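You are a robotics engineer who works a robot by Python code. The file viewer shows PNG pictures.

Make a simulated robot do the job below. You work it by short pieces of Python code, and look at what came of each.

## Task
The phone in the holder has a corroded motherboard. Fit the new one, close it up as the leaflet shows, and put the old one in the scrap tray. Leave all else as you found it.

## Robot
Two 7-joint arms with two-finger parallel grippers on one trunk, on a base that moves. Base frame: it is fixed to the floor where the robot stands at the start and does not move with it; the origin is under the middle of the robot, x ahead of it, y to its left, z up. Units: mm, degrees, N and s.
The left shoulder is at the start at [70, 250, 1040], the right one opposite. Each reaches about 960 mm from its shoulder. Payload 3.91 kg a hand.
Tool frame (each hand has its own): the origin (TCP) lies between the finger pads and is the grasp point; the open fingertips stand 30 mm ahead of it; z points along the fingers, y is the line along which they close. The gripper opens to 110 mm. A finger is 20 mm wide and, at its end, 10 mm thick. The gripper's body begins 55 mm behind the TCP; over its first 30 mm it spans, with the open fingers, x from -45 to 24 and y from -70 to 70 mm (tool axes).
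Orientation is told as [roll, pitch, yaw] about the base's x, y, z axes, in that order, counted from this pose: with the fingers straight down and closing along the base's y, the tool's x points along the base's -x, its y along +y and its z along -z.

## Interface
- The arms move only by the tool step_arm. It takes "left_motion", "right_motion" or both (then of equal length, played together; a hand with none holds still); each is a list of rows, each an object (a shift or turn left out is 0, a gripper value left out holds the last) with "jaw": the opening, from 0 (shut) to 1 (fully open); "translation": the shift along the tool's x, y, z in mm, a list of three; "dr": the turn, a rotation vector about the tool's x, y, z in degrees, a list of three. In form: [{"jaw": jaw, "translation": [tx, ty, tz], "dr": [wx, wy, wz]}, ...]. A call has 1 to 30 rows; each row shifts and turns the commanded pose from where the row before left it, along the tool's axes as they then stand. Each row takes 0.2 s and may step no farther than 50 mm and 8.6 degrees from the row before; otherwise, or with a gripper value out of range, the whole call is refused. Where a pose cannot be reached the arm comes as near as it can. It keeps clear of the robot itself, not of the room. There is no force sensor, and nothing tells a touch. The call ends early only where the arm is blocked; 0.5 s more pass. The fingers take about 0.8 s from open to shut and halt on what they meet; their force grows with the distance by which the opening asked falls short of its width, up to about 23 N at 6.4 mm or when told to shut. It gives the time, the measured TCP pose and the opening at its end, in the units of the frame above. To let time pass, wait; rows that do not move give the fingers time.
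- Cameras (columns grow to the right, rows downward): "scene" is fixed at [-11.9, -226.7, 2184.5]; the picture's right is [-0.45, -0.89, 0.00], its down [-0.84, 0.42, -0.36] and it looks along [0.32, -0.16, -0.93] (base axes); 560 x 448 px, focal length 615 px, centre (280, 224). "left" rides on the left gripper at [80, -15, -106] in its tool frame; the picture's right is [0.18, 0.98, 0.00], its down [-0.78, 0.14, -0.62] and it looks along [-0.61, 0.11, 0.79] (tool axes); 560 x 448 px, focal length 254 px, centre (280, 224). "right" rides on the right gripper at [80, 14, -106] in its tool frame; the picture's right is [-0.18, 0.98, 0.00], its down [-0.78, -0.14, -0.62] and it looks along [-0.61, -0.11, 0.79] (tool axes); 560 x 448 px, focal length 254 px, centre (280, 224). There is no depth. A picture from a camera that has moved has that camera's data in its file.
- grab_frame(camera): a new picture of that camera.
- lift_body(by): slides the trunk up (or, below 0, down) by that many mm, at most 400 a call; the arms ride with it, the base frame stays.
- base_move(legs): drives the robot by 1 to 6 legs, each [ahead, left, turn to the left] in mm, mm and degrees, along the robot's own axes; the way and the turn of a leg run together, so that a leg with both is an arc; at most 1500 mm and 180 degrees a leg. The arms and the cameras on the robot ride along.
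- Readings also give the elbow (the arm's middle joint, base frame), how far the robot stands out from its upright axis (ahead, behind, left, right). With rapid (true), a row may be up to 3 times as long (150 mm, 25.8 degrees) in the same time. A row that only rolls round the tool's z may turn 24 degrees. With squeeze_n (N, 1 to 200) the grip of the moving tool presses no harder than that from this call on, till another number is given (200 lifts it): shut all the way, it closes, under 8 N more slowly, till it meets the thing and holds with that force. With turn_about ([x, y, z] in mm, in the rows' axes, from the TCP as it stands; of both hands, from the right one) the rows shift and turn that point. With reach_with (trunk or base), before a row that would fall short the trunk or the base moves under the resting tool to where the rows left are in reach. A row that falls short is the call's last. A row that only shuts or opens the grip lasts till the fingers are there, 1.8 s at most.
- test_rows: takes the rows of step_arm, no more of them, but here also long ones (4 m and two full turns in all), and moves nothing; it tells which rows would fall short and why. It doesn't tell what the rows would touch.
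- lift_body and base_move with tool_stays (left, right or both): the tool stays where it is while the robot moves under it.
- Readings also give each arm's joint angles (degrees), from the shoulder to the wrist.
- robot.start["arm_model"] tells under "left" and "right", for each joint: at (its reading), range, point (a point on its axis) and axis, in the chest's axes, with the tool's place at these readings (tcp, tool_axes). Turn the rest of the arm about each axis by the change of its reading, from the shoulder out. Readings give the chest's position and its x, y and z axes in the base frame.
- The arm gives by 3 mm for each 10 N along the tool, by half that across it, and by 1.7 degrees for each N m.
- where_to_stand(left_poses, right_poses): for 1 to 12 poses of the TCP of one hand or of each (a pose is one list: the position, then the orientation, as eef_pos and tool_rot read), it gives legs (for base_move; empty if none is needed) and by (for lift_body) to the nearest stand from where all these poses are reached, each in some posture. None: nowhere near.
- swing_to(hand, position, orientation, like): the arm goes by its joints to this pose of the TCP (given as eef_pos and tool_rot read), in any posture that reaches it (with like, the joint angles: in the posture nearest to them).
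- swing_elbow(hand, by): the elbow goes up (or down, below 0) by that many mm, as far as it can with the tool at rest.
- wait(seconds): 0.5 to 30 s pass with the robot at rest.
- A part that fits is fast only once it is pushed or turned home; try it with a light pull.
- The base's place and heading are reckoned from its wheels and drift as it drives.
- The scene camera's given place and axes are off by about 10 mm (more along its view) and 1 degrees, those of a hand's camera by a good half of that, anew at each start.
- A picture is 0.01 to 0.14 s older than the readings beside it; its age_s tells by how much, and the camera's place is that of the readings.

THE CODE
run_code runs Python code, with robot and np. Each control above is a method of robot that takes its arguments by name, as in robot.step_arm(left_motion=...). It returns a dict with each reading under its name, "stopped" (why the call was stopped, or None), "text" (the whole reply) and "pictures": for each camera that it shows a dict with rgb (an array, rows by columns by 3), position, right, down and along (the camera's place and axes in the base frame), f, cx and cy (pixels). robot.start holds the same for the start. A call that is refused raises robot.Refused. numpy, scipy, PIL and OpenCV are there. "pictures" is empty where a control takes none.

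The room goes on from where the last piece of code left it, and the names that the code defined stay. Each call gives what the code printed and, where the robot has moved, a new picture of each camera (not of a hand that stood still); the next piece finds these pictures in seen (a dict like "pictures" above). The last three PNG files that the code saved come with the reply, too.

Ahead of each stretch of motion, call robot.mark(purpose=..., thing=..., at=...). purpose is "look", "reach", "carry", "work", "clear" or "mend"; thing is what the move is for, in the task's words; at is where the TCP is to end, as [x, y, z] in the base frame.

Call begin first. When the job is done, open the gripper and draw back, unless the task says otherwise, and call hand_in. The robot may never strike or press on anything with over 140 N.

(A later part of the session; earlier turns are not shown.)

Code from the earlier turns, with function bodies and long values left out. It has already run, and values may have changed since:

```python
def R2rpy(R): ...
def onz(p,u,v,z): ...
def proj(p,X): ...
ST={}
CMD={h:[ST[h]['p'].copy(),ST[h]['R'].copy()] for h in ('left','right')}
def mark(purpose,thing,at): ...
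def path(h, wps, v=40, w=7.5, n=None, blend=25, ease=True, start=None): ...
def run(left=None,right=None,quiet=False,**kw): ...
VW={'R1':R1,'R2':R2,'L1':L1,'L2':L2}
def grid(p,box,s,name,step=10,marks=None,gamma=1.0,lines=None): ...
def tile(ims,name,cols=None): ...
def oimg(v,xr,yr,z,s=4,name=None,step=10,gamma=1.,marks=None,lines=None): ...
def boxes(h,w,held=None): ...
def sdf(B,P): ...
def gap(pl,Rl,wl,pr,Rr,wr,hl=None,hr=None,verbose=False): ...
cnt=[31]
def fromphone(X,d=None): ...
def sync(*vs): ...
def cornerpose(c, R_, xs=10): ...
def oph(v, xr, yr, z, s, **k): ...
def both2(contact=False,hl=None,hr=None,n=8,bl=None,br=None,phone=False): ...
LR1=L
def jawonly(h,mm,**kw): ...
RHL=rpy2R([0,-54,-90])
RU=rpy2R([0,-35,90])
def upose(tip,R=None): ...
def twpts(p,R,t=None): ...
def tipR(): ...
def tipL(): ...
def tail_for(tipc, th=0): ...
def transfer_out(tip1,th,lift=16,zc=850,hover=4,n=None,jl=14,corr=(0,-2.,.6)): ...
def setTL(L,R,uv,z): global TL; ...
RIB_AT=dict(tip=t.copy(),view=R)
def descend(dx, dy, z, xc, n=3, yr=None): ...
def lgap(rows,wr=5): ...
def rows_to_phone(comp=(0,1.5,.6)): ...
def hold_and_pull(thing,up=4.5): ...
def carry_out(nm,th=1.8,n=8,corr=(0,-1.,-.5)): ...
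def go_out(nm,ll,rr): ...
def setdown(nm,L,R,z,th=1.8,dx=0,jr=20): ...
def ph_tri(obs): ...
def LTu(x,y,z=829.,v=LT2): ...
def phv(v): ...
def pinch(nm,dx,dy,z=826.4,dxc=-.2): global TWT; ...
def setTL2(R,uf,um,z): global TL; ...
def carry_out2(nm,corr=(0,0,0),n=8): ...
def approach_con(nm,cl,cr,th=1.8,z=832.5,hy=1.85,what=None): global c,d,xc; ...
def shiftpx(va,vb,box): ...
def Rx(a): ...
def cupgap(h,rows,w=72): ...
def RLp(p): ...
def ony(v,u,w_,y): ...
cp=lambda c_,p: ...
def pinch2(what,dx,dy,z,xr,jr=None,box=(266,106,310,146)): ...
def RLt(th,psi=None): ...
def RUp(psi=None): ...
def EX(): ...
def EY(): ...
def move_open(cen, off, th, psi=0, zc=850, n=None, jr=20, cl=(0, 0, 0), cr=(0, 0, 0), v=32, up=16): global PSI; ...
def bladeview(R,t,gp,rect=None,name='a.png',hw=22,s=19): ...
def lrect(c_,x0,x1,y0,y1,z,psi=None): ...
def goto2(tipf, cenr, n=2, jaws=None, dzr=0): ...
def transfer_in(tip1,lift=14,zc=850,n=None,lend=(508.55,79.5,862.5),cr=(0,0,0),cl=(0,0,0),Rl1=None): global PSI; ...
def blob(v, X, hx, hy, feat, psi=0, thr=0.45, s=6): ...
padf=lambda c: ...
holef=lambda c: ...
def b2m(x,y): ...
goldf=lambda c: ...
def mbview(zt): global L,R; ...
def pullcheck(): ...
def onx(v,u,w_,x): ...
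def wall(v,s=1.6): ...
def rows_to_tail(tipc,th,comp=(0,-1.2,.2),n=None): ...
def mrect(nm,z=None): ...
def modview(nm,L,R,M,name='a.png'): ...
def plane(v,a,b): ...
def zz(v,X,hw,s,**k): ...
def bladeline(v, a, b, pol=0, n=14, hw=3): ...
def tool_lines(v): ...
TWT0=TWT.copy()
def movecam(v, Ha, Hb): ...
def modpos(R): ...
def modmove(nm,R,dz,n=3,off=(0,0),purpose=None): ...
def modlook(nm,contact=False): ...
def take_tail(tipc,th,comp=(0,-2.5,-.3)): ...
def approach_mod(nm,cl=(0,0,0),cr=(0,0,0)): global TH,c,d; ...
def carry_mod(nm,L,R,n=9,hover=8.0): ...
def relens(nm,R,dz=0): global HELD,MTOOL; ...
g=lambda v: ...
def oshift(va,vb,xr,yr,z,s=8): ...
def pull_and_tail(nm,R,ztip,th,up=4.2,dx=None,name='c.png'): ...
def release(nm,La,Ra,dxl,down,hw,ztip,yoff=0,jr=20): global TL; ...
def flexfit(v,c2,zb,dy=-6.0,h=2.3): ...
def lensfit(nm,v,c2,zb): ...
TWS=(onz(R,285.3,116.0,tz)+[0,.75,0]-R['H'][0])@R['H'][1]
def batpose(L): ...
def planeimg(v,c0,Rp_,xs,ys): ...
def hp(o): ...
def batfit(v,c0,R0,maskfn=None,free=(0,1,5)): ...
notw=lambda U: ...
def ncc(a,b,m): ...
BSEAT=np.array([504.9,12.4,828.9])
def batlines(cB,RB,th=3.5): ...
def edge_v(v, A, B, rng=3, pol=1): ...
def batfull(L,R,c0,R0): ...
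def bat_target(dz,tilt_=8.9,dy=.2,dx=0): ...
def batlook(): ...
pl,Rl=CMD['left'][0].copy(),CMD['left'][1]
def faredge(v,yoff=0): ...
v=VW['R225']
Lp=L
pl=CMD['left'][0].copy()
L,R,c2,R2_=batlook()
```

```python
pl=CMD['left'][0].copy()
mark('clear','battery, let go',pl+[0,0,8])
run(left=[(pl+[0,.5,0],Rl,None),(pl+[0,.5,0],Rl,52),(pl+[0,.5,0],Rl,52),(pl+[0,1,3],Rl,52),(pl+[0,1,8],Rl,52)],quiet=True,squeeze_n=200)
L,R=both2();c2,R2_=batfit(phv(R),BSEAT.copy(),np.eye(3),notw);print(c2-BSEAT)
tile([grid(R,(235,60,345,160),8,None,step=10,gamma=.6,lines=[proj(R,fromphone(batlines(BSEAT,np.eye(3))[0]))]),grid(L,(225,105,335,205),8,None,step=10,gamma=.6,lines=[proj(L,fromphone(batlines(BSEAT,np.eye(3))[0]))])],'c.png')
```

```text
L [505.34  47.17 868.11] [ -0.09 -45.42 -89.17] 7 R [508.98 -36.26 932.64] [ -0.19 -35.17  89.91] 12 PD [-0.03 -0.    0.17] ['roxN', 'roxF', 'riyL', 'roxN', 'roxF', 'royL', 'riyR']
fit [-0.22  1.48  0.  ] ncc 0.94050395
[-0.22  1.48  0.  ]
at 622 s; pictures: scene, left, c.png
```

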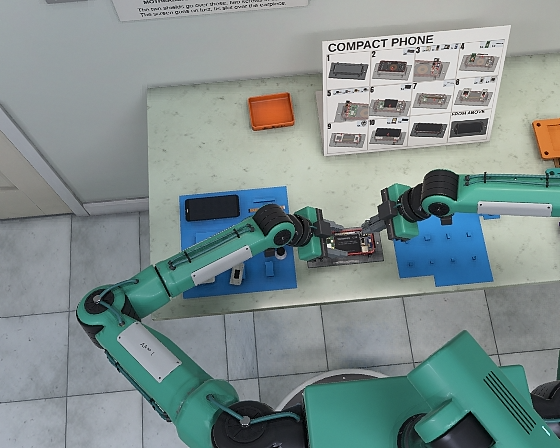

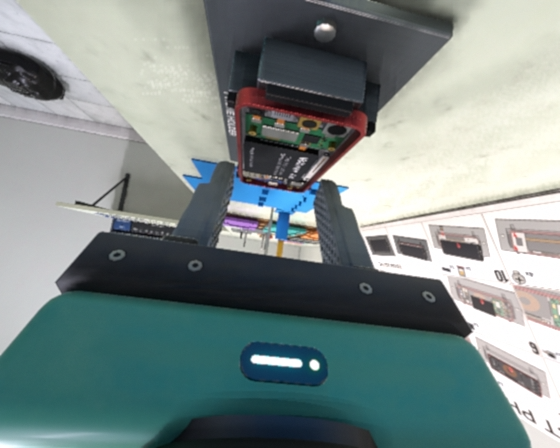

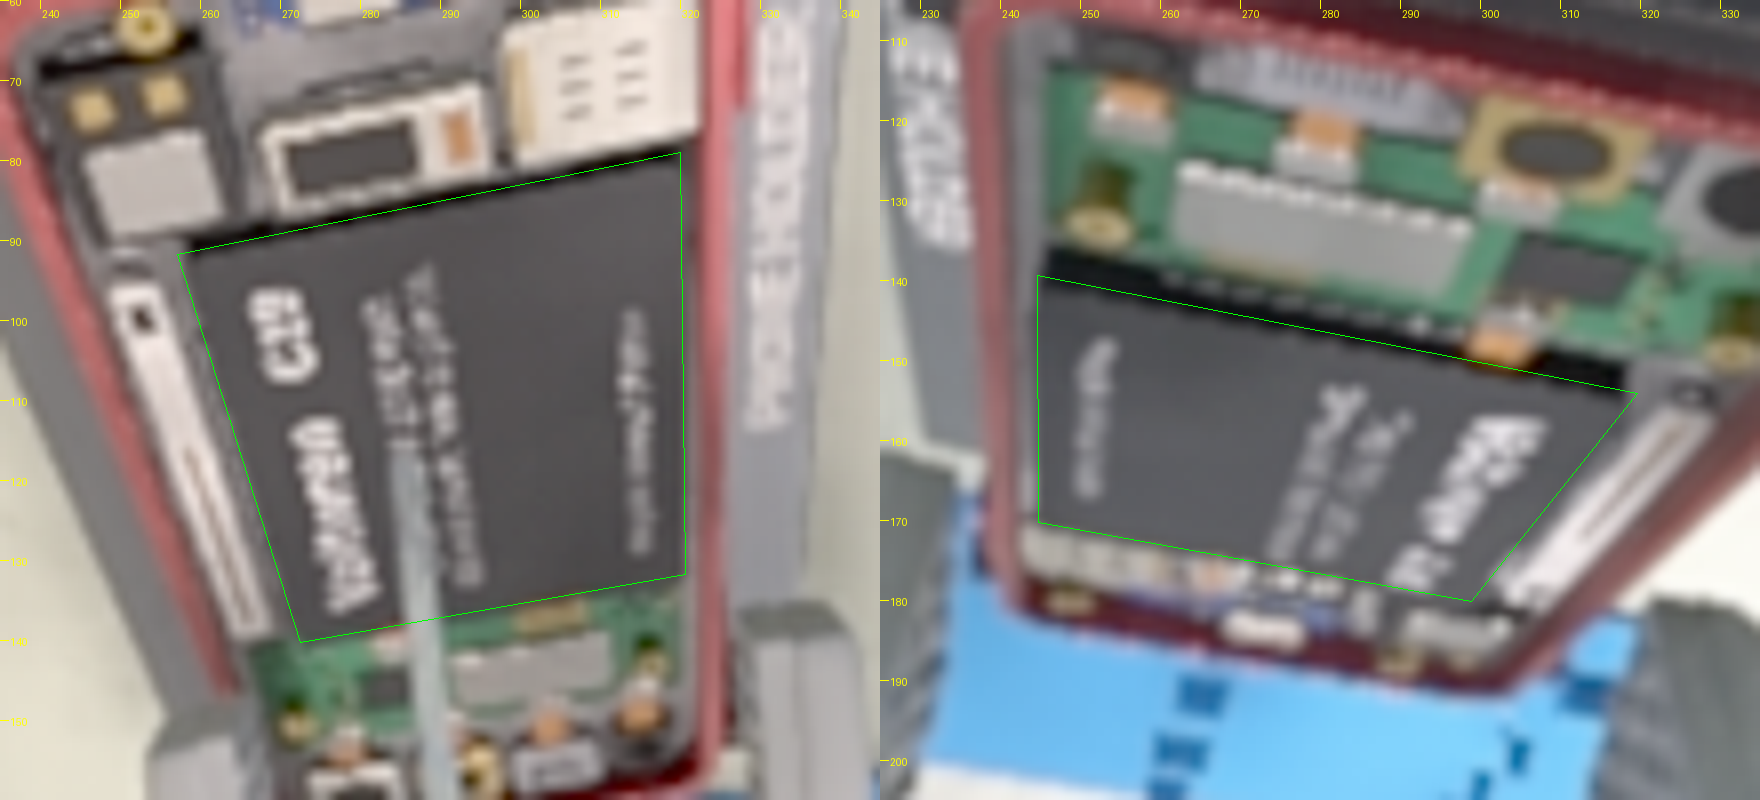

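```python
sync(L);Rl=CMD['left'][1];pl=CMD['left'][0].copy()
pc=cornerpose([505,16,828.9],Rl)
ll=[(pl+(pc+[0,0,11]-pl)*f,Rl,0) for f in (.15,.5,.85)]+[(pc+[0,0,z],Rl,0) for z in (8,4,1,-1.5,-3.4,-3.4)]
print([round(gap(a[0],a[1],20,*CMD['right'],2)) for a in ll])
mark('work','press the battery home',pc)
run(left=ll,quiet=True)
L,R=both2(contact='left');print('w',ST['left']['w'],'corner',L['H'][0]+L['H'][1]@[10,0,30],'lag',L['H'][0]-CMD['left'][0])
tile([grid(R,(235,60,345,160),8,None,step=10,gamma=.6,lines=[proj(R,fromphone(batlines(BSEAT,np.eye(3))[0]))]),grid(L,(225,105,335,205),8,None,step=10,gamma=.6,lines=[proj(L,fromphone(batlines(BSEAT,np.eye(3))[0]))])],'d.png');print(faredge(R))
```

```text
[62, 58, 53, 54, 52, 51, 50, 50, 50]
L [504.39  30.11 857.72] [  0.42 -45.75 -89.51] 7 R [508.66 -36.47 932.92] [ -0.2  -35.2   89.93] 10 PD [-0.03  0.02  0.1 ] ['roxN', 'roxF', 'riyL', 'roxN', 'roxF', 'riyR']
w 0.1 corner [504.73  15.61 829.62] lag [-0.37 -0.27  4.06]
[np.float64(0.98), np.float64(0.97)]
at 623 s; pictures: scene, left, d.png
```

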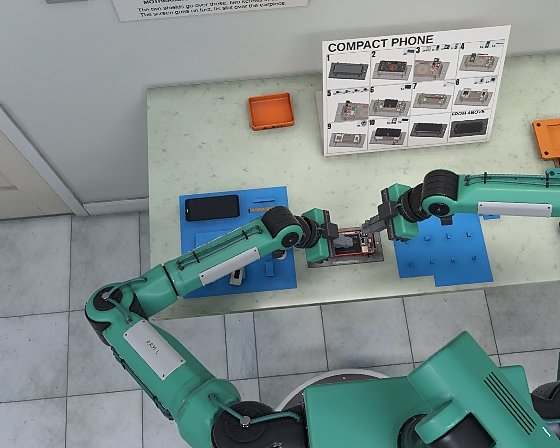

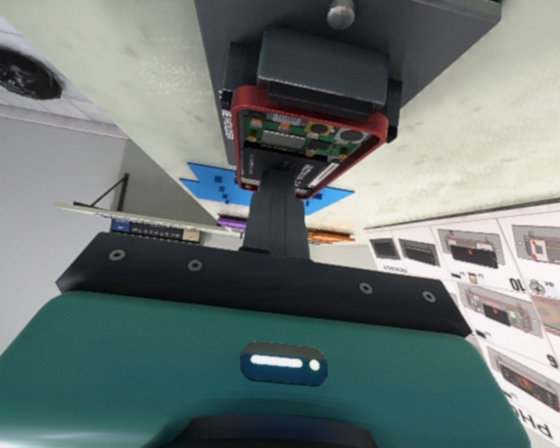

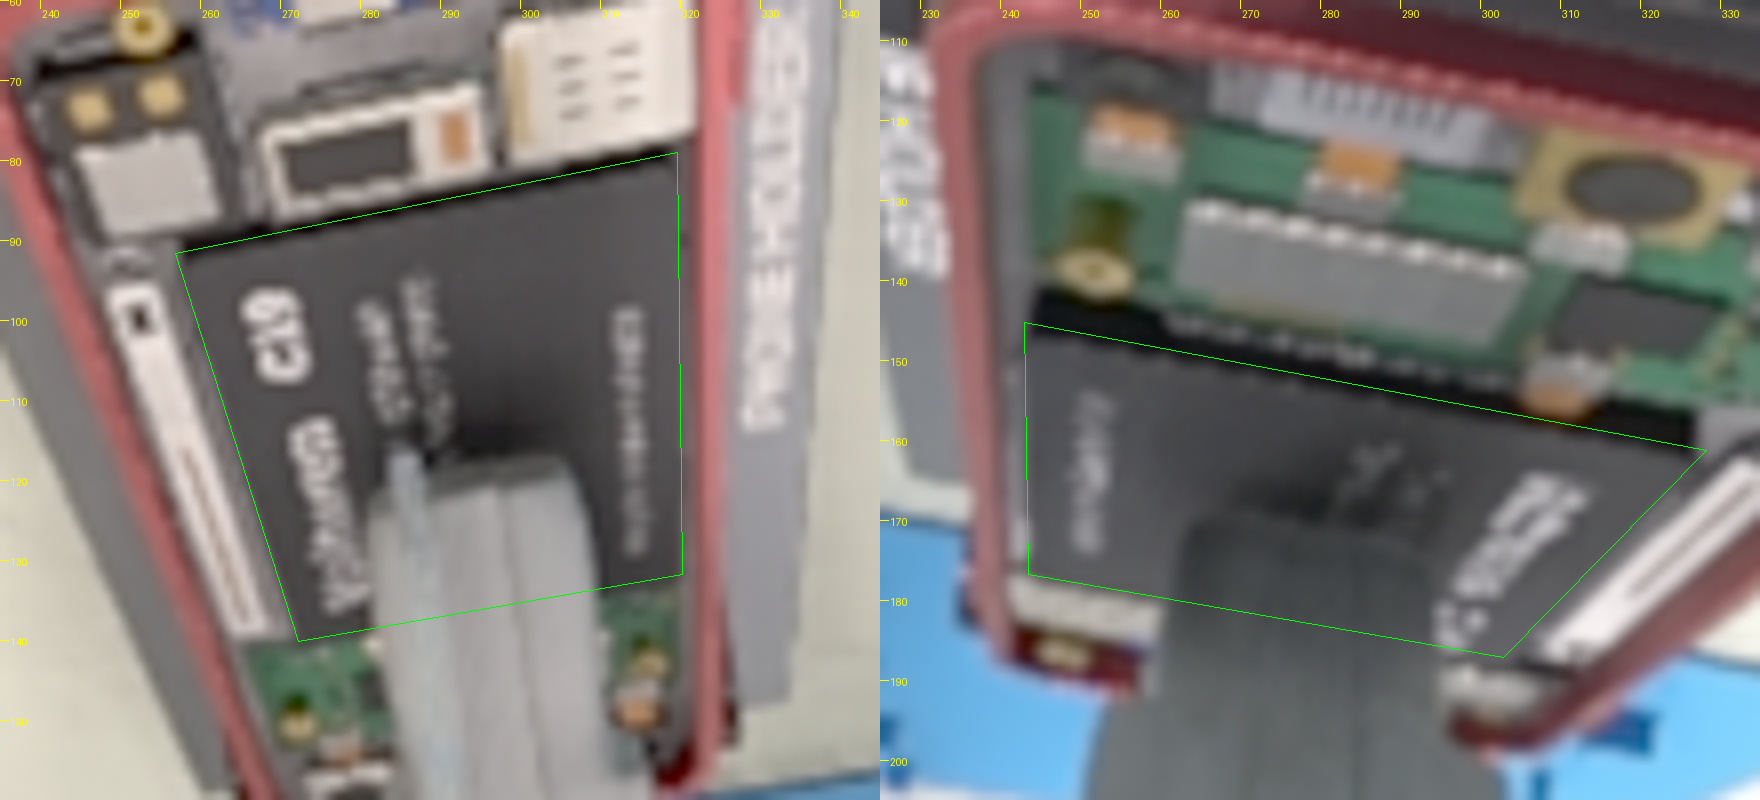

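```python
sync(L,R);pl,Rl=CMD['left'][0].copy(),CMD['left'][1];pr=CMD['right'][0].copy()
tipc=fromphone([519.2,48.1,833.]);pt=tail_for(tipc,.6)+[0,-3,-.3]
ll=path('left',[(pl+[0,6,18],Rl,14),(np.array([512,78,915.]),RHL,30),(pt+[0,14,-3],RLt(.6),24),(pt,RLt(.6),14)],v=26,blend=14)
rr=[(pr,RU,None)]+path('right',[(tipc+[0,-8,10]-RU@TWS,RU),(tipc-RU@TWS,RU)],v=16,n=len(ll)-1,blend=8)
print(len(ll),[round(gap(a[0],a[1],a[2],b[0],b[1],2)) for a,b in zip(ll,rr)],[round(float(sdf(boxes('left',a[2]),(twpts(b[0],b[1],TWS)-a[0])@a[1]).min()),1) for a,b in zip(ll,rr)])
```

```text
7 [54, 44, 31, 24, 26, 27, 17] [23.5, 32.2, 34.7, 31.3, 19.2, 6.8, 6.9]
at 623 s; pictures: none, as the robot has not moved
```

```python
mark('reach','battery plug, with the tweezers',rr[-1][0])
run(left=ll,right=rr,quiet=True)
La,Ra=both2();print('arrive',La['H'][0]-CMD['left'][0],Ra['H'][0]-CMD['right'][0],'tips',Ra['H'][0]+Ra['H'][1]@TWS)
c2,R2_=batfit(phv(Ra),BSEAT.copy(),np.eye(3));print(c2-BSEAT)
tile([grid(v,(246,86,326,146),8,None,step=10,gamma=.7) for v in (VW['R225'],Ra)]+[grid(La,(250,140,330,220),6,None,step=10,gamma=.55)],'a.png')
print('battery',oshift(VW['R225'],Ra,(486,524),(5,38),828.9),'plug',oshift(VW['R225'],Ra,(511,522),(42.5,50),828.2),'bossA',oshift(VW['R225'],Ra,(526.5,533.5),(52,59),830.5),'strip',oshift(VW['R225'],Ra,(528,535),(25,42),827.5))
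```

```text
L [519.48  64.99 965.31] [  1.15 -54.12 -90.97] 7 R [519.39  29.41 911.85] [ -0.1  -35.12  89.91] 16 PD [-0.01 -0.02  0.18] ['roxN', 'roxF', 'royR', 'roxN', 'roxF', 'royL']
arrive [ 0.63  1.46 -4.11] [0.32 0.29 0.58] tips [519.61  48.6  833.62]
fit [-0.11  0.67  0.11] ncc 0.9863465
[-0.11  0.67  0.  ]
battery (np.float32(-0.11), np.float32(0.69), 0.97) plug (np.float32(0.12), np.float32(0.75), 0.97) bossA (np.float32(0.03), np.float32(0.68), 0.85) strip (np.float32(-0.09), np.float32(0.42), 0.98)
at 625 s; pictures: scene, right, left, a.png
```

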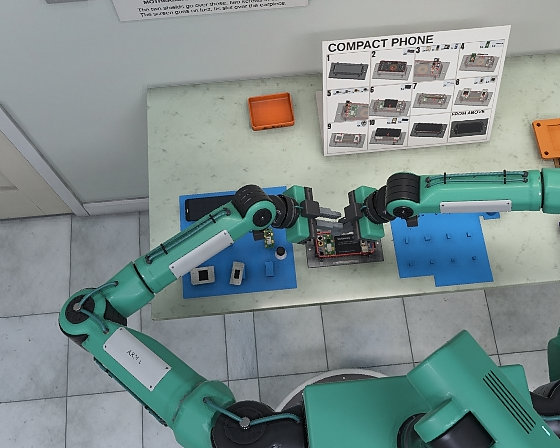

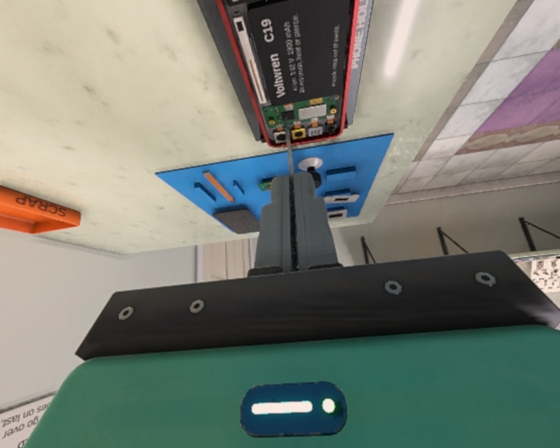

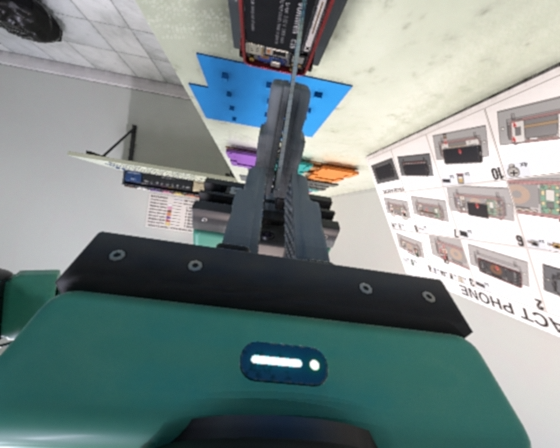

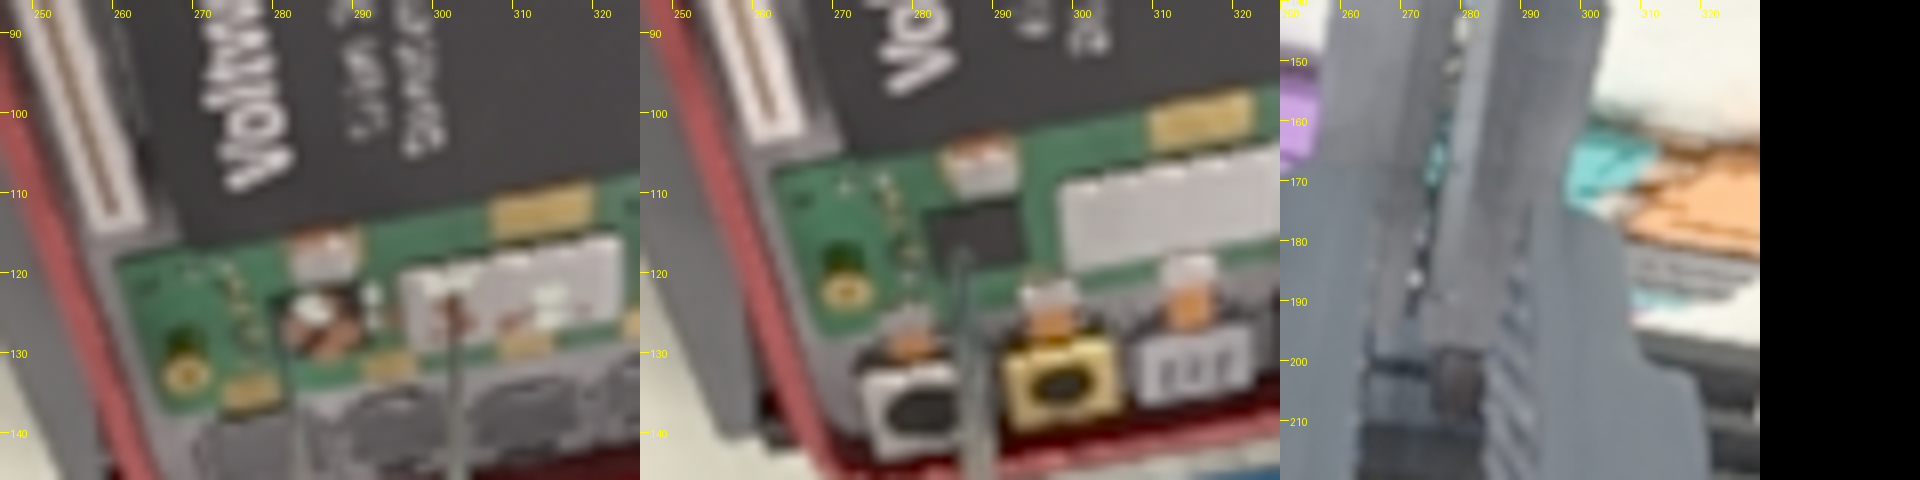

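```python
sync(La,Ra);pl,Rl=CMD['left'][0].copy(),CMD['left'][1];q=pl+[.3,-1,3.5]
run(left=[(q,Rl,10),(q,Rl,0),(q,Rl,0)],quiet=True);print(ST['left']['w'])
assert .5<ST['left']['w']<2.5
Lb,Rb=both2(contact='both');sync(Lb,Rb)
TL=(Rb['H'][0]+Rb['H'][1]@TWS-CMD['left'][0])@CMD['left'][1];print(TL,tipL())
TWT=TWS.copy()
PLUG=fromphone([516.45,48.7,826.8]);d=5.3;TH=2.3
t0=tipL();t1=np.array([PLUG[0]+2.65+.8,PLUG[1]-.2,829.5]);pr=CMD['right'][0].copy();pe=upose([PLUG[0],t1[1],829.5])
ll=[(CMD['left'][0].copy(),Rl,None)];rr=[(pr,RU,11)]
for f in (.4,1):
    Rq=RLt(.6+(TH-.6)*f);ll.append((t0+(t1-t0)*f-Rq@TL,Rq,None));rr.append((pr+(pe-pr)*f,RU,11))
run(left=ll,right=rr,quiet=True)
L,R=both2();sync(L,R);t=tipL();print(t-PLUG,tipR()-PLUG)
bladeview(R,t,11,rect=[lrect(PLUG,-2.65,2.65,-1.9,1.9,828.2)],name='b.png')
```

```text
1.3
L [519.8   63.22 968.18] [  1.06 -53.78 -90.9 ] 7 R [520.09  28.79 914.21] [ -0.3  -35.22  90.  ] 14 PD [-0.   -0.02  0.16] ['roxN', 'roxF', 'royR', 'roxN', 'roxF', 'royL']
[98.04 -0.64 89.91] [520.54  48.12 836.02]
L [514.19  64.39 962.7 ] [  4.18 -54.09 -93.41] 7 R [515.45  29.94 905.22] [ -0.13 -34.89  89.97] 13 PD [0.01 0.02 0.2 ] ['roxN', 'roxF', 'royR', 'roxN', 'roxF', 'royL']
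[2.49 0.58 3.81] [-0.86  0.26  0.14]
at 629 s; pictures: scene, right, left, b.png
```

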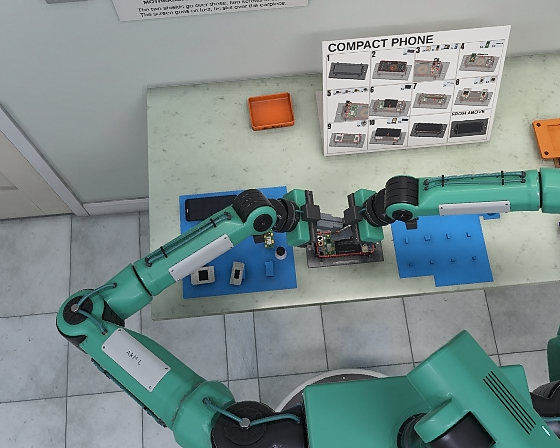

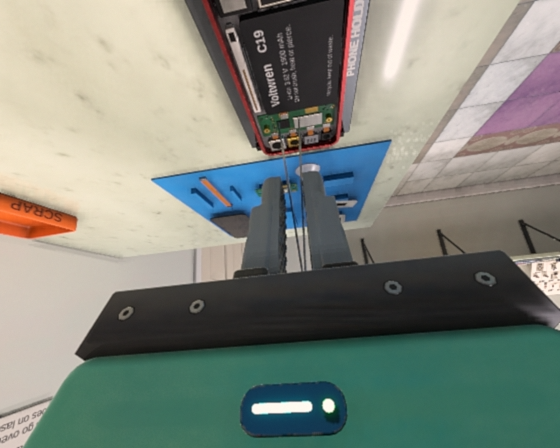

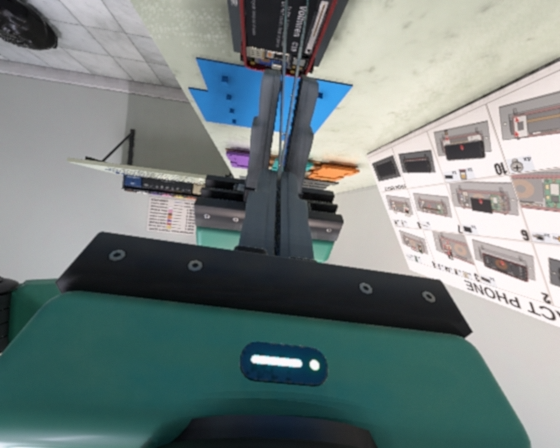

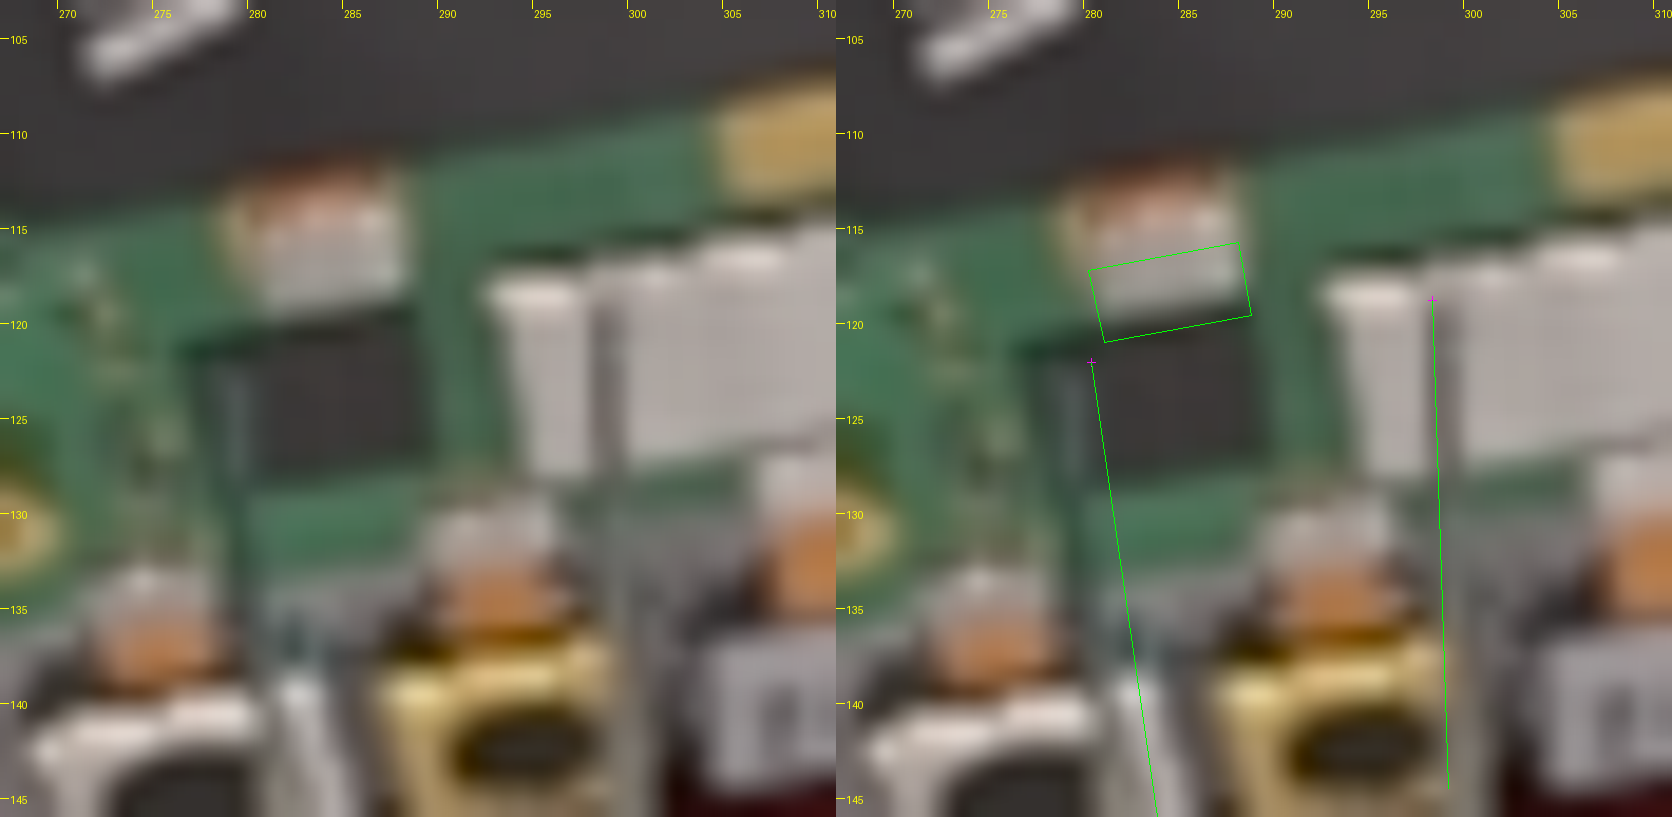

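```python
setTL2(R,(278.7,122.5),(298.9,119),830.6)
TL=(onz(R,278.7,122.5,830.6)+[-.55,.75,0]-CMD['left'][0])@CMD['left'][1]
t=tipL();print(t-PLUG)
t1=np.array([PLUG[0]+3.3,PLUG[1]-.9,827.1])
ll,rr=goto2(t1,[PLUG[0],t1[1],827.1],n=3)
mark('work','light pull on the battery plug',rr[-1][0])
run(left=ll,right=rr,quiet=True)
L1,R1=both2(contact='left');print('tip',L1['H'][0]+L1['H'][1]@TL-PLUG)
jawonly('right',0)
La,Ra=both2(contact='both');print('tip',La['H'][0]+La['H'][1]@TL-PLUG)
tile([grid(v,(262,100,306,140),18,None,step=5,gamma=.7) for v in (R1,Ra)],'c.png')
```

```text
fixed [520.06  49.42 830.6 ] from moving [521.28  49.46 830.7 ] TL [98.17  1.18 89.8 ] tail [515.22  46.   937.  ]
[3.69 0.72 3.8 ]
L [514.07  62.54 958.98] [  4.28 -54.07 -93.5 ] 7 R [516.22  28.97 905.53] [ -0.08 -34.87  89.95] 12 PD [-0.01  0.02  0.2 ] ['roxN', 'roxF', 'royR', 'roxN', 'roxF', 'royL']
tip [ 4.06 -1.46  0.14]
right jaw 0 w 3.1 dt 0.6
L [514.23  62.53 959.18] [  4.27 -54.05 -93.49] 7 R [515.89  28.64 905.61] [ -0.13 -34.8   90.04] 14 PD [0.33 0.1  0.14] ['roxN', 'roxF', 'royR', 'roxN', 'roxF', 'royL']
tip [ 4.2  -1.44  0.34]
at 630 s; pictures: scene, right, left, c.png
```

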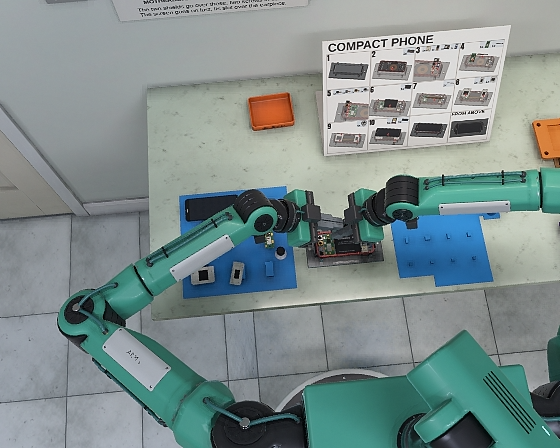

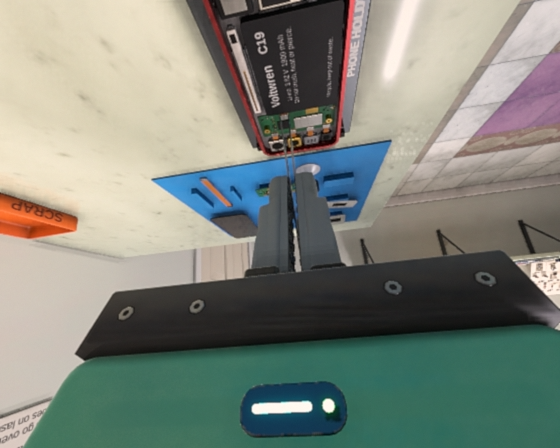

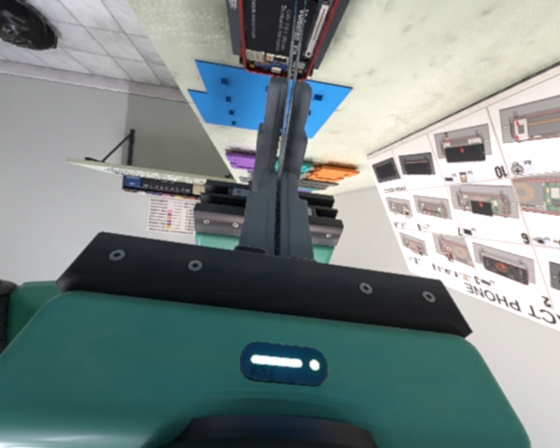

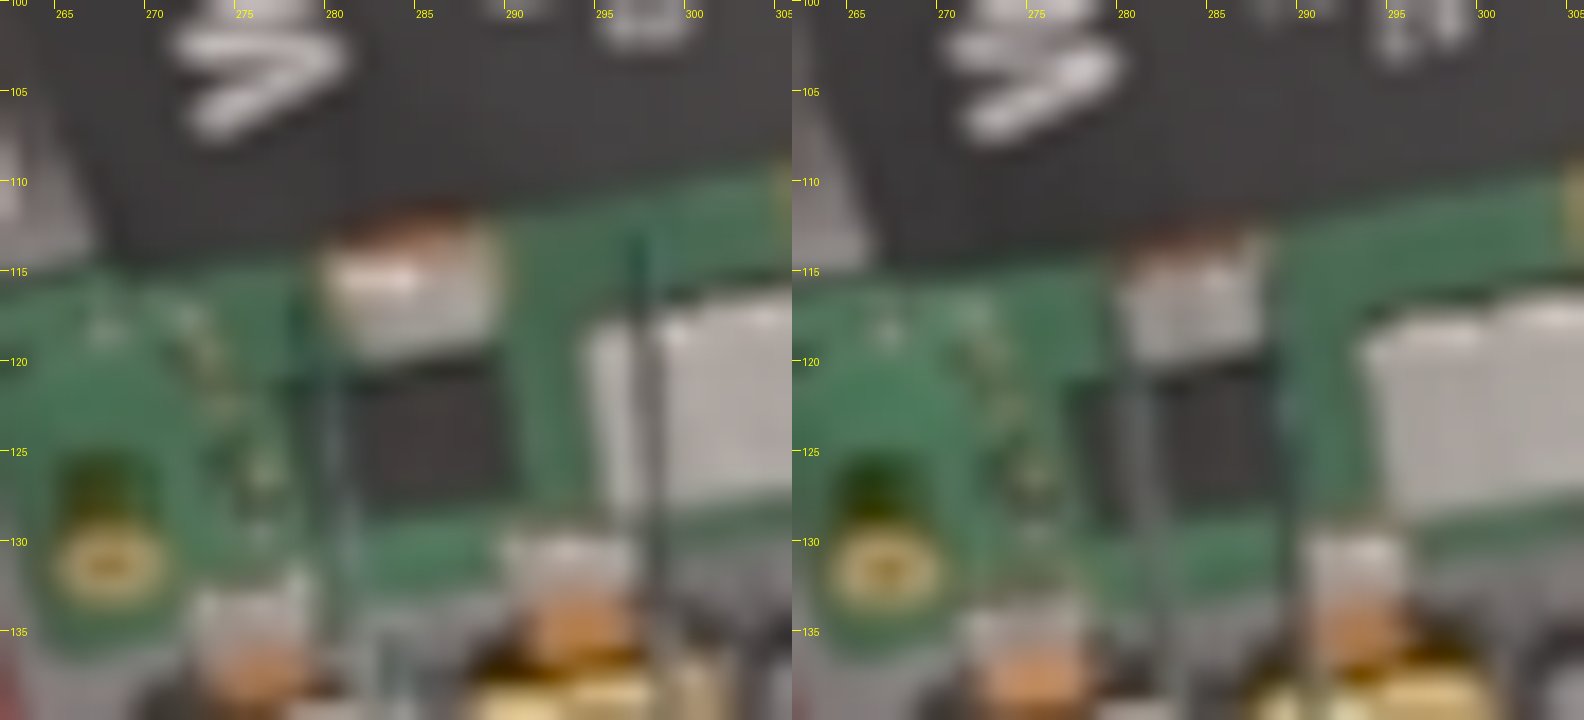

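```python
pl,pr=CMD['left'][0].copy(),CMD['right'][0].copy();Rl,Rr=CMD['left'][1],CMD['right'][1]
run(left=[(pl+[0,0,z],Rl,None) for z in (.7,1.5,2.)],right=[(pr+[0,0,z],Rr,None) for z in (.8,1.7,2.3)],quiet=True)
L,R=both2(contact='both');print('w',ST['right']['w'],'moved',L['H'][0]-La['H'][0],R['H'][0]-Ra['H'][0])
for nm_,b in (('label',(268,70,300,108)),('can',(292,112,325,130)),('boss',(262,124,274,137)),('mods',(268,132,320,152)),('plate',(232,120,252,158))): print(nm_,shiftpx(Ra,R,b))
tile([grid(v,(236,90,336,165),8,None,step=10,gamma=.7) for v in (Ra,R)],'d.png')
```

```text
L [514.29  62.72 961.53] [  4.19 -54.07 -93.41] 7 R [515.86  30.21 907.55] [ -0.27 -34.78  90.17] 14 PD [0.38 0.01 0.28] ['roxN', 'roxF', 'royR', 'roxN', 'roxF']
w 3.1 moved [0.06 0.19 2.35] [-0.03  1.57  1.95]
label (array([-0.13, -0.95], dtype=float32), 0.982)
can (array([0.16, 0.26], dtype=float32), 0.977)
boss (array([-0.28, -0.11], dtype=float32), 0.933)
mods (array([0.02, 0.59], dtype=float32), 0.96)
plate (array([ 1.05, -0.6 ], dtype=float32), 0.971)
at 632 s; pictures: scene, d.png
```

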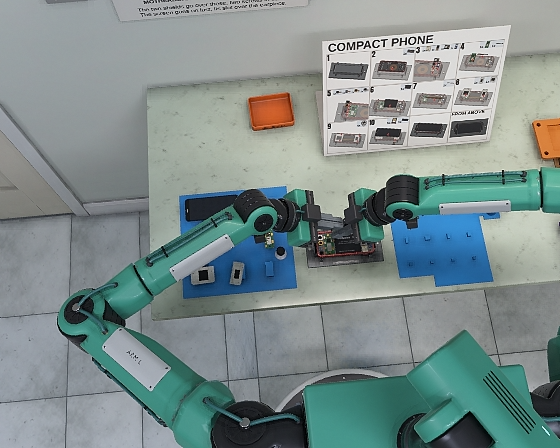

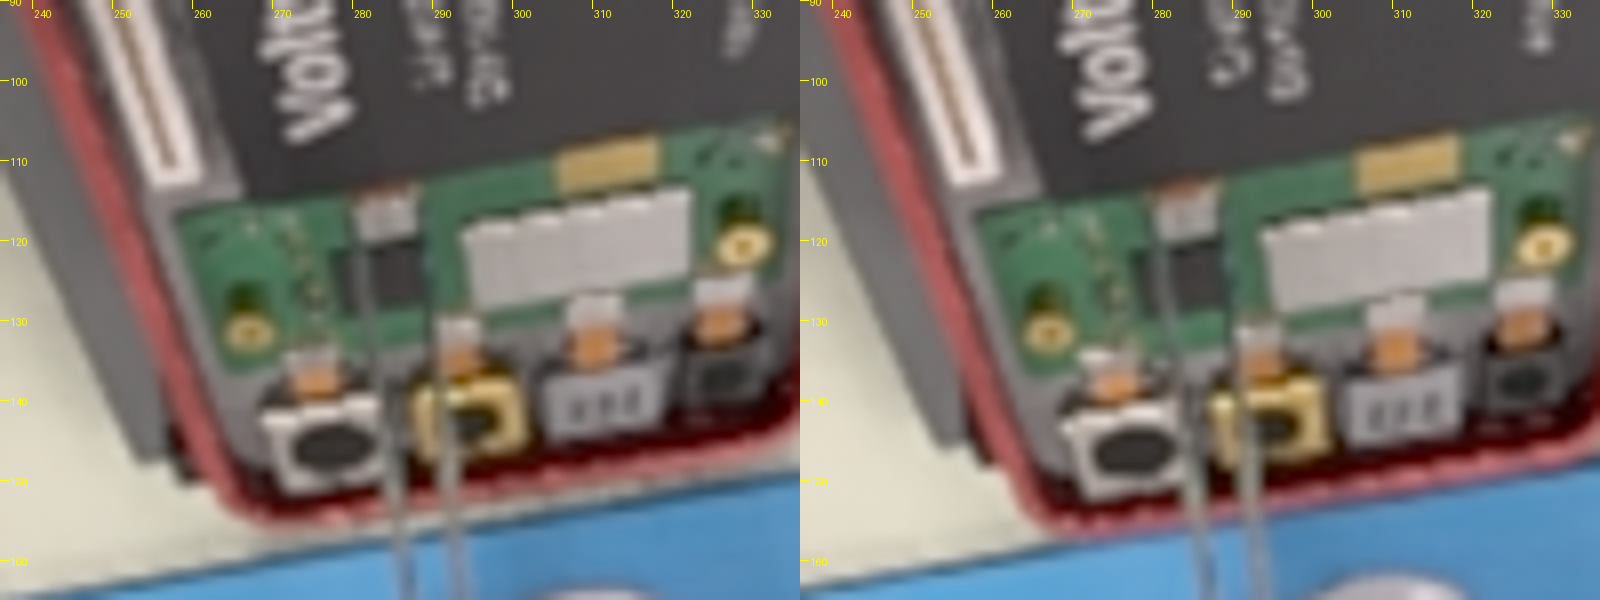

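```python
mark('clear','battery plug, let go',pr)
run(left=[(pl+[0,0,z],Rl,None) for z in (.8,0,0,0)],right=[(pr+[0,0,z],Rr,j) for z,j in ((1,None),(0,None),(0,20),(0,20))],quiet=True)
L,R=both2();sync(L,R);print(tipL())
for i in range(176,193):
    if 'R%d'%i in VW and 'L%d'%i in VW:
        a,b=VW['L%d'%i],VW['R%d'%i]
        print(i,np.round(a['H'][0],1),np.round(R2rpy(a['H'][1])),round(a['w'],1),'|',np.round(b['H'][0]+b['H'][1]@TWT0,1),np.round(R2rpy(b['H'][1]),1),round(b['w'],1))
print(RIB_AT)
bladeview(R,tipL(),13.8,name='b.png')
```

```text
68.7 981. ] [ -0. -54. -90.] 13.5 | [499.8  49.4 846.6] [ -0.2 -35.1  89.9] 1.0
183 [499.3  65.6 982.5] [ -0. -54. -90.] 1.2 | [499.7  49.6 846.3] [ -0.  -35.1  89.9] 14.2
184 [496.6  65.6 969.1] [  4. -54. -93.] 1.2 | [498.7  49.1 833.7] [ -0.  -35.1  89.9] 14.2
185 [497.8  66.1 964.4] [  4. -54. -93.] 1.2 | [499.2  48.8 828.9] [ -0.1 -35.1  89.9] 14.2
186 [498.   67.1 963.4] [  4. -54. -93.] 1.2 | [499.2  49.5 827.4] [ -0.1 -35.1  89.9] 4.9
187 [508.5  77.3 848.5] [  0. -54. -90.] 72.3 | [499.3  49.5 827.5] [ -0.1 -35.   89.9] 4.9
188 [508.4  77.8 848.7] [  0. -54. -90.] 58.6 | [499.   48.8 831.2] [ -0.1 -35.1  89.9] 4.9
189 [619.5 254.  946.4] [  4. -54. -93.] 13.4 | [621.9 238.6 809.1] [ -0.1 -35.   89.8] 4.9
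190 [620.9 255.7 939.7] [  4. -54. -93.] 1.2 | [622.  238.4 803.9] [ -0.1 -35.   89.8] 4.9
191 [620.8 255.8 939.7] [  4. -54. -93.] 1.2 | [621.9 238.5 803.8] [ -0.  -34.9  89.8] 7.7
192 [487.7  84.9 972.4] [  3. -54. -93.] 1.2 | [489.   66.1 835.8] [  0.  -35.   89.8] 19.7
{'tip': array([621.27, 236.98, 802.95]), 'view': {'position': array([613.15,  92.52, 920.01]), 'right': array([-0.98,  0.16,  0.09]), 'down': array([0.13, 0.28, 0.95]), 'along': array([ 0.12,  0.95, -0.3 ]), 'f': 254.2, 'cx': 280.0, 'cy': 224.0, 'age_s': 0.072, 'rgb': array([[[203, 193, 169],
        [203, 193, 170],
        [204, 194, 170],
        ...,
        [ 25,  38,  53],
        [ 24,  35,  48],
        [ 21,  31,  44]],

       [[203, 193, 169],
        [203, 194, 170],
        [204, 194, 171],
        ...,
        [ 26,  40,  57],
        [ 25,  37,  51],
        [ 22,  34,  46]],

       [[203, 193, 169],
        [204, 194, 170],
        [204, 194, 170],
        ...,
        [ 26,  43,  62],
        [ 26,  39,  55],
        [ 24,  36,  49]],

       ...,

       [[193, 184, 175],
        [193, 184, 175],
        [193, 183, 175],
        ...,
        [ 51, 109,  89],
        [ 51, 109,  89],
        [ 51, 110,  90]],

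       [[193, 183, 175],
        [193, 184, 175],
        [194, 184, 176],
        ...,
        [ 51, 109,  89],
        [ 51, 109,  89],
        [ 51, 109,  90]],

       [[193, 183, 175],
        [193, 184, 175],
        [193, 184, 175],
        ...,
        [ 51, 109,  89],
        [ 52, 110,  90],
        [ 52, 110,  91]]], shape=(448, 560, 3), dtype=uint8), 'rgbf': array([[[202.75, 192.75, 169.38],
        [203.12, 193.12, 169.5 ],
        [203.62, 194.12, 170.38],
        ...,
        [ 25.25,  37.62,  52.75],
        [ 23.62,  34.5 ,  47.88],
        [ 20.88,  31.12,  43.88]],

       [[202.62, 192.75, 169.25],
        [203.12, 193.5 , 169.75],
        [203.75, 194.25, 170.5 ],
        ...,
        [ 26.25,  39.62,  56.75],
        [ 25.12,  36.62,  50.62],
        [ 22.38,  33.5 ,  46.38]],

       [[202.75, 192.88, 169.  ],
        [203.5 , 193.5 , 169.5 ],
        [203.5 , 193.88, 169.75],
        ...,
        [ 25.5 ,  42.5 ,  62.38],
        [ 26.  ,  39.  ,  54.5 ],
        [ 23.88,  35.5 ,  48.88]],

       ...,

       [[192.62, 183.5 , 174.88],
        [193.12, 183.88, 175.12],
        [193.  , 183.38, 175.38],
        ...,
        [ 51.12, 109.12,  89.12],
        [ 50.75, 109.12,  89.25],
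        [ 50.88, 109.62,  89.75]],

       [[192.75, 183.25, 174.88],
        [193.  , 183.5 , 175.  ],
        [193.88, 184.38, 175.62],
        ...,
        [ 51.12, 108.88,  89.38],
        [ 50.88, 109.25,  89.38],
        [ 50.75, 109.38,  89.75]],

       [[192.5 , 183.25, 174.62],
        [192.75, 183.88, 175.  ],
        [192.75, 183.62, 175.38],
        ...,
        [ 50.75, 108.62,  89.12],
        [ 51.5 , 109.62,  90.  ],
        [ 51.5 , 110.25,  90.62]]], shape=(448, 560, 3), dtype=float32), 'tp': array([620.66, 215.16, 879.7 ]), 'tR': array([[-0.  , -1.  ,  0.  ],
       [-0.82,  0.  ,  0.57],
       [-0.57,  0.  , -0.82]]), 'w': 7.7, 'cp': array([621.01, 215.83, 879.18]), 'cR': array([[-0.  , -1.  ,  0.  ],
       [-0.82,  0.  ,  0.57],
       [-0.57,  0.  , -0.82]]), 'cam': 'right', 'Hc': (array([620.28, 215.44, 880.52]), array([[-0.  , -1.  ,  0.  ],
       [-0.82,  0.  ,  0.57],
       [-0.57, -0.  , -0.82]])), 'H0': (array([620.68, 215.51, 879.74]), array([[-0.  , -1.  ,  0.  ],
       [-0.82,  0.  ,  0.57],
       [-0.57, -0.  , -0.82]])), 'H': (array([621.15, 215.75, 879.13]), array([[-0.  , -1.  ,  0.  ],
       [-0.82,  0.  ,  0.57],
       [-0.57, -0.  , -0.82]])), 'held': [], 'other': ('left', array([620.96, 256.29, 939.45]), array([[ 0.03,  1.  ,  0.02],
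       [ 0.59, -0.  , -0.81],
       [-0.81,  0.04, -0.59]]), 1.2, []), 'lin': array([[[189.27, 177.23, 149.81],
        [189.73, 177.68, 149.95],
        [190.33, 178.87, 150.96],
        ...,
        [ 12.62,  21.19,  32.88],
        [ 11.57,  18.93,  28.99],
        [  9.85,  16.56,  25.88]],

       [[189.12, 177.23, 149.67],
        [189.73, 178.12, 150.24],
        [190.49, 179.02, 151.11],
        ...,
        [ 13.27,  22.67,  36.16],
        [ 12.54,  20.46,  31.17],
        [ 10.78,  18.22,  27.81]],

       [[189.27, 177.38, 149.38],
        [190.18, 178.12, 149.95],
        [190.18, 178.57, 150.24],
        ...,
        [ 12.78,  24.83,  40.88],
        [ 13.11,  22.2 ,  34.3 ],
        [ 11.73,  19.65,  29.77]],

       ...,

       [[177.08, 166.25, 156.17],
        [177.68, 166.69, 156.46],
        [177.53, 166.1 , 156.75],
        ...,
        [ 31.57,  84.59,  65.02],
        [ 31.27,  84.59,  65.14],
        [ 31.37,  85.1 ,  65.61]],

       [[177.23, 165.96, 156.17],
        [177.53, 166.25, 156.31],
        [178.57, 167.28, 157.04],
        ...,
        [ 31.57,  84.34,  65.26],
        [ 31.37,  84.72,  65.26],
        [ 31.27,  84.85,  65.61]],

       [[176.93, 165.96, 155.87],
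        [177.23, 166.69, 156.31],
        [177.23, 166.4 , 156.75],
        ...,
        [ 31.27,  84.09,  65.02],
        [ 31.87,  85.1 ,  65.85],
        [ 31.87,  85.73,  66.44]]], shape=(448, 560, 3), dtype=float32), 'obs': [('matL', 'N', array([[548.61, 122.01],
       [481.13, 174.98]]), np.float64(0.15811388300841897)), ('matL', 'F', array([[127.58,  22.93],
       [235.86, 176.77]]), np.float64(0.15377417473453278)), ('matL', 'L', array([[457.06, 184.97],
       [360.22, 198.55]]), np.float64(0.15968719422671313)), ('Pbat', 'R', array([[472.34, 162.36],
       [448.66, 166.25]]), np.float64(0.17748239349298847)), ('Psh1', 'N', array([[543.45, 107.39],
       [527.81, 119.24]]), np.float64(0.3942772444036626)), ('Psh1', 'R', array([[539.65, 105.24],
       [500.99, 111.72]]), np.float64(0.1671961287068138)), ('Psh1', 'L', array([[510.59, 129.21],
       [491.7 , 134.21]]), np.float64(0.48373546489791297)), ('Psh2', 'F', array([[556.79,  37.23],
       [550.87,  43.97]]), np.float64(0.21213203435596426)), ('Psh2', 'L', array([[557.07,  44.35],
       [552.97,  45.42]]), np.float64(0.5196152422706631)), ('Pscr', 'N', array([[400.72, 152.34],
       [383.31, 185.12]]), np.float64(0.3364904254976847)), ('Pscr', 'F', array([[352.09, 160.18],
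       [346.03, 189.  ]]), np.float64(0.17233687939614084)), ('Pscr', 'R', array([[397.15, 147.49],
       [359.95, 153.54]]), np.float64(0.16770509831248423)), ('Pmb', 'N', array([[471.15,  29.63],
       [459.92,  49.79]]), np.float64(0.35496478698597694)), ('Pmb', 'F', array([[392.51,  45.49],
       [387.38,  64.26]]), np.float64(0.18190171877724973)), ('Pmb', 'R', array([[464.63,  26.15],
       [403.24,  39.2 ]]), np.float64(0.16092304500939056)), ('Pmb', 'L', array([[451.24,  55.18],
       [415.93,  62.24]]), np.float64(0.33763886032268264)), ('Paer', 'N', array([[326.13,  51.09],
       [324.99,  88.95]]), np.float64(0.33541019662496846)), ('Paer', 'F', array([[316.76,  53.04],
       [317.85,  90.43]]), np.float64(0.16770509831248423)), ('Prib', 'N', array([[230.81,  57.52],
       [251.6 , 112.94]]), np.float64(0.1615549442140351)), ('Prib', 'F', array([[216.13,  60.83],
       [240.57, 115.01]]), np.float64(0.3231098884280702))], 'dH': array([ 0.47,  0.24, -0.61, -0.09,  0.  , -0.07]), 'PD': array([0.03, 0.05, 0.26])}}
at 633 s; pictures: scene, right, b.png
```

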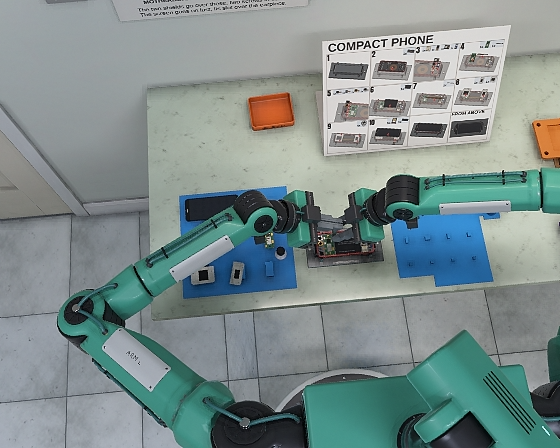

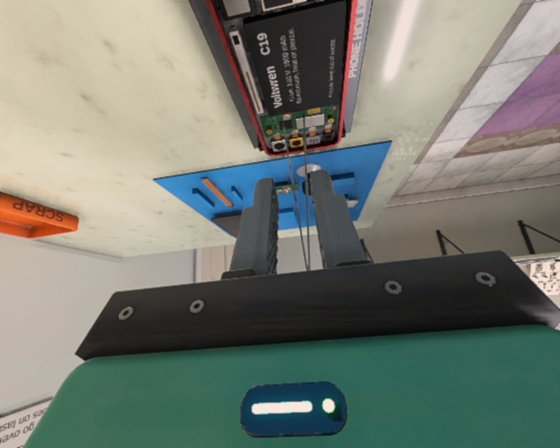

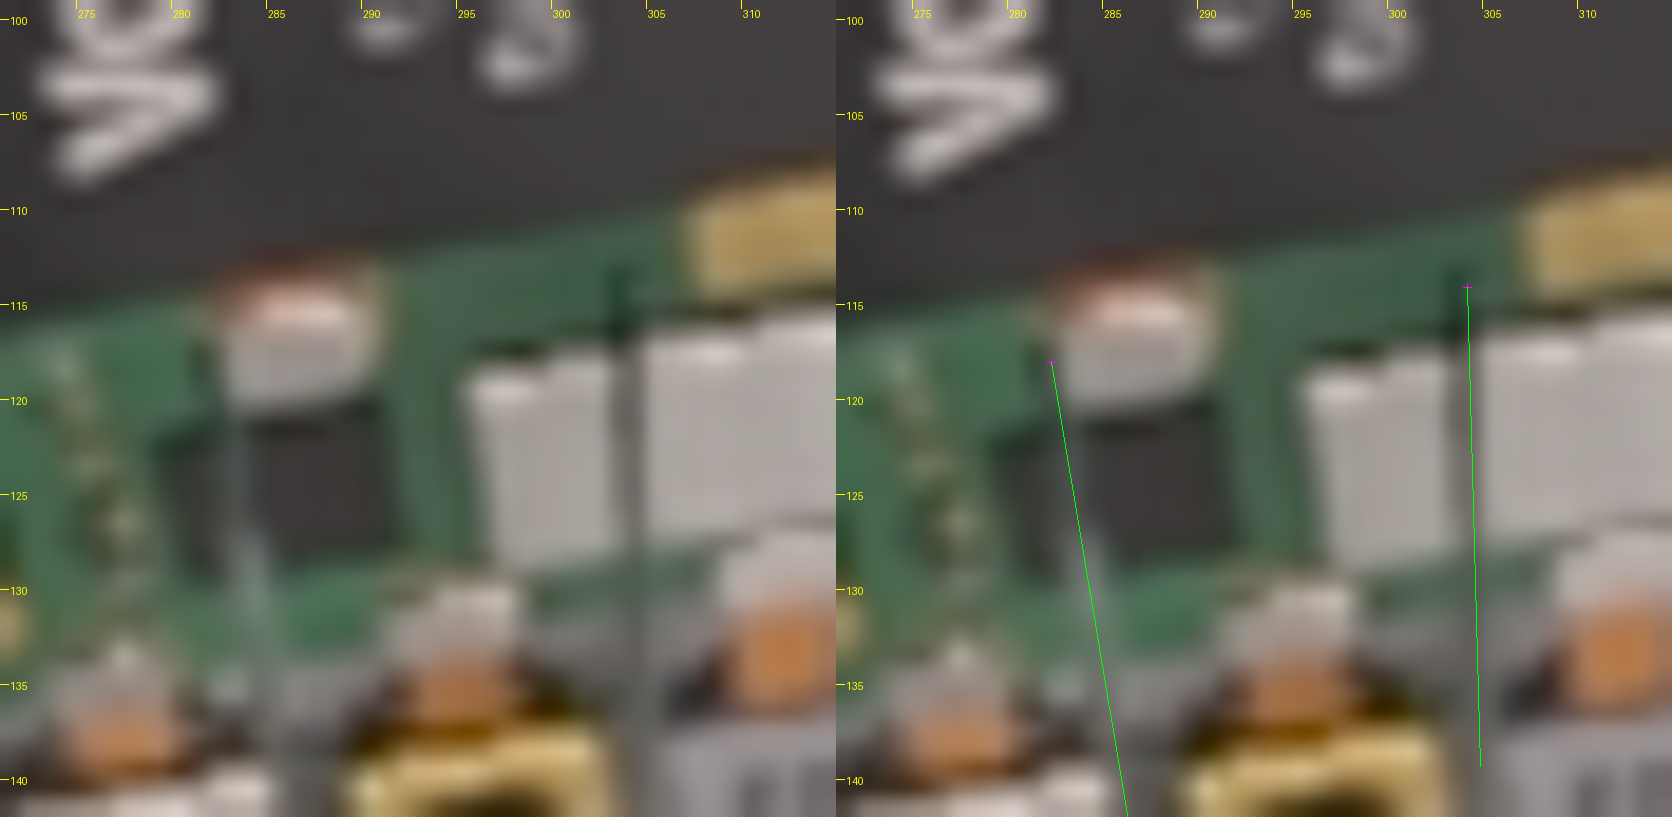

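```python
ims=[oph(VW['R184'],(486,512),(-45,60),829.2,14,step=5,gamma=.65),oph(LR1,(486,512),(-45,60),829.2,14,step=5,gamma=.65),oph(VW['L%d'%(cnt[0]-9)] if False else VW['R%d'%(cnt[0]-8)],(486,512),(-45,60),827,14,step=5,gamma=.65),oimg(VW['R191'],(608,634),(145,250),805.2,14,step=5,gamma=.65)]
tile(ims,'a.png',1)
print([k for k in VW if k[0]=='R' and k[1:].isdigit() and int(k[1:])>cnt[0]-16 and VW[k]['H'][0][1]<-30])
tile([grid(VW[k],(262,100,310,140),16,None,step=5,gamma=.7) for k in ('R185','R186','R190','R191')],'b.png',2)
```

```text
['R321', 'R322', 'R323', 'R324', 'R325', 'R326', 'R327', 'R328', 'R329']
at 633 s; pictures: a.png, b.png
```

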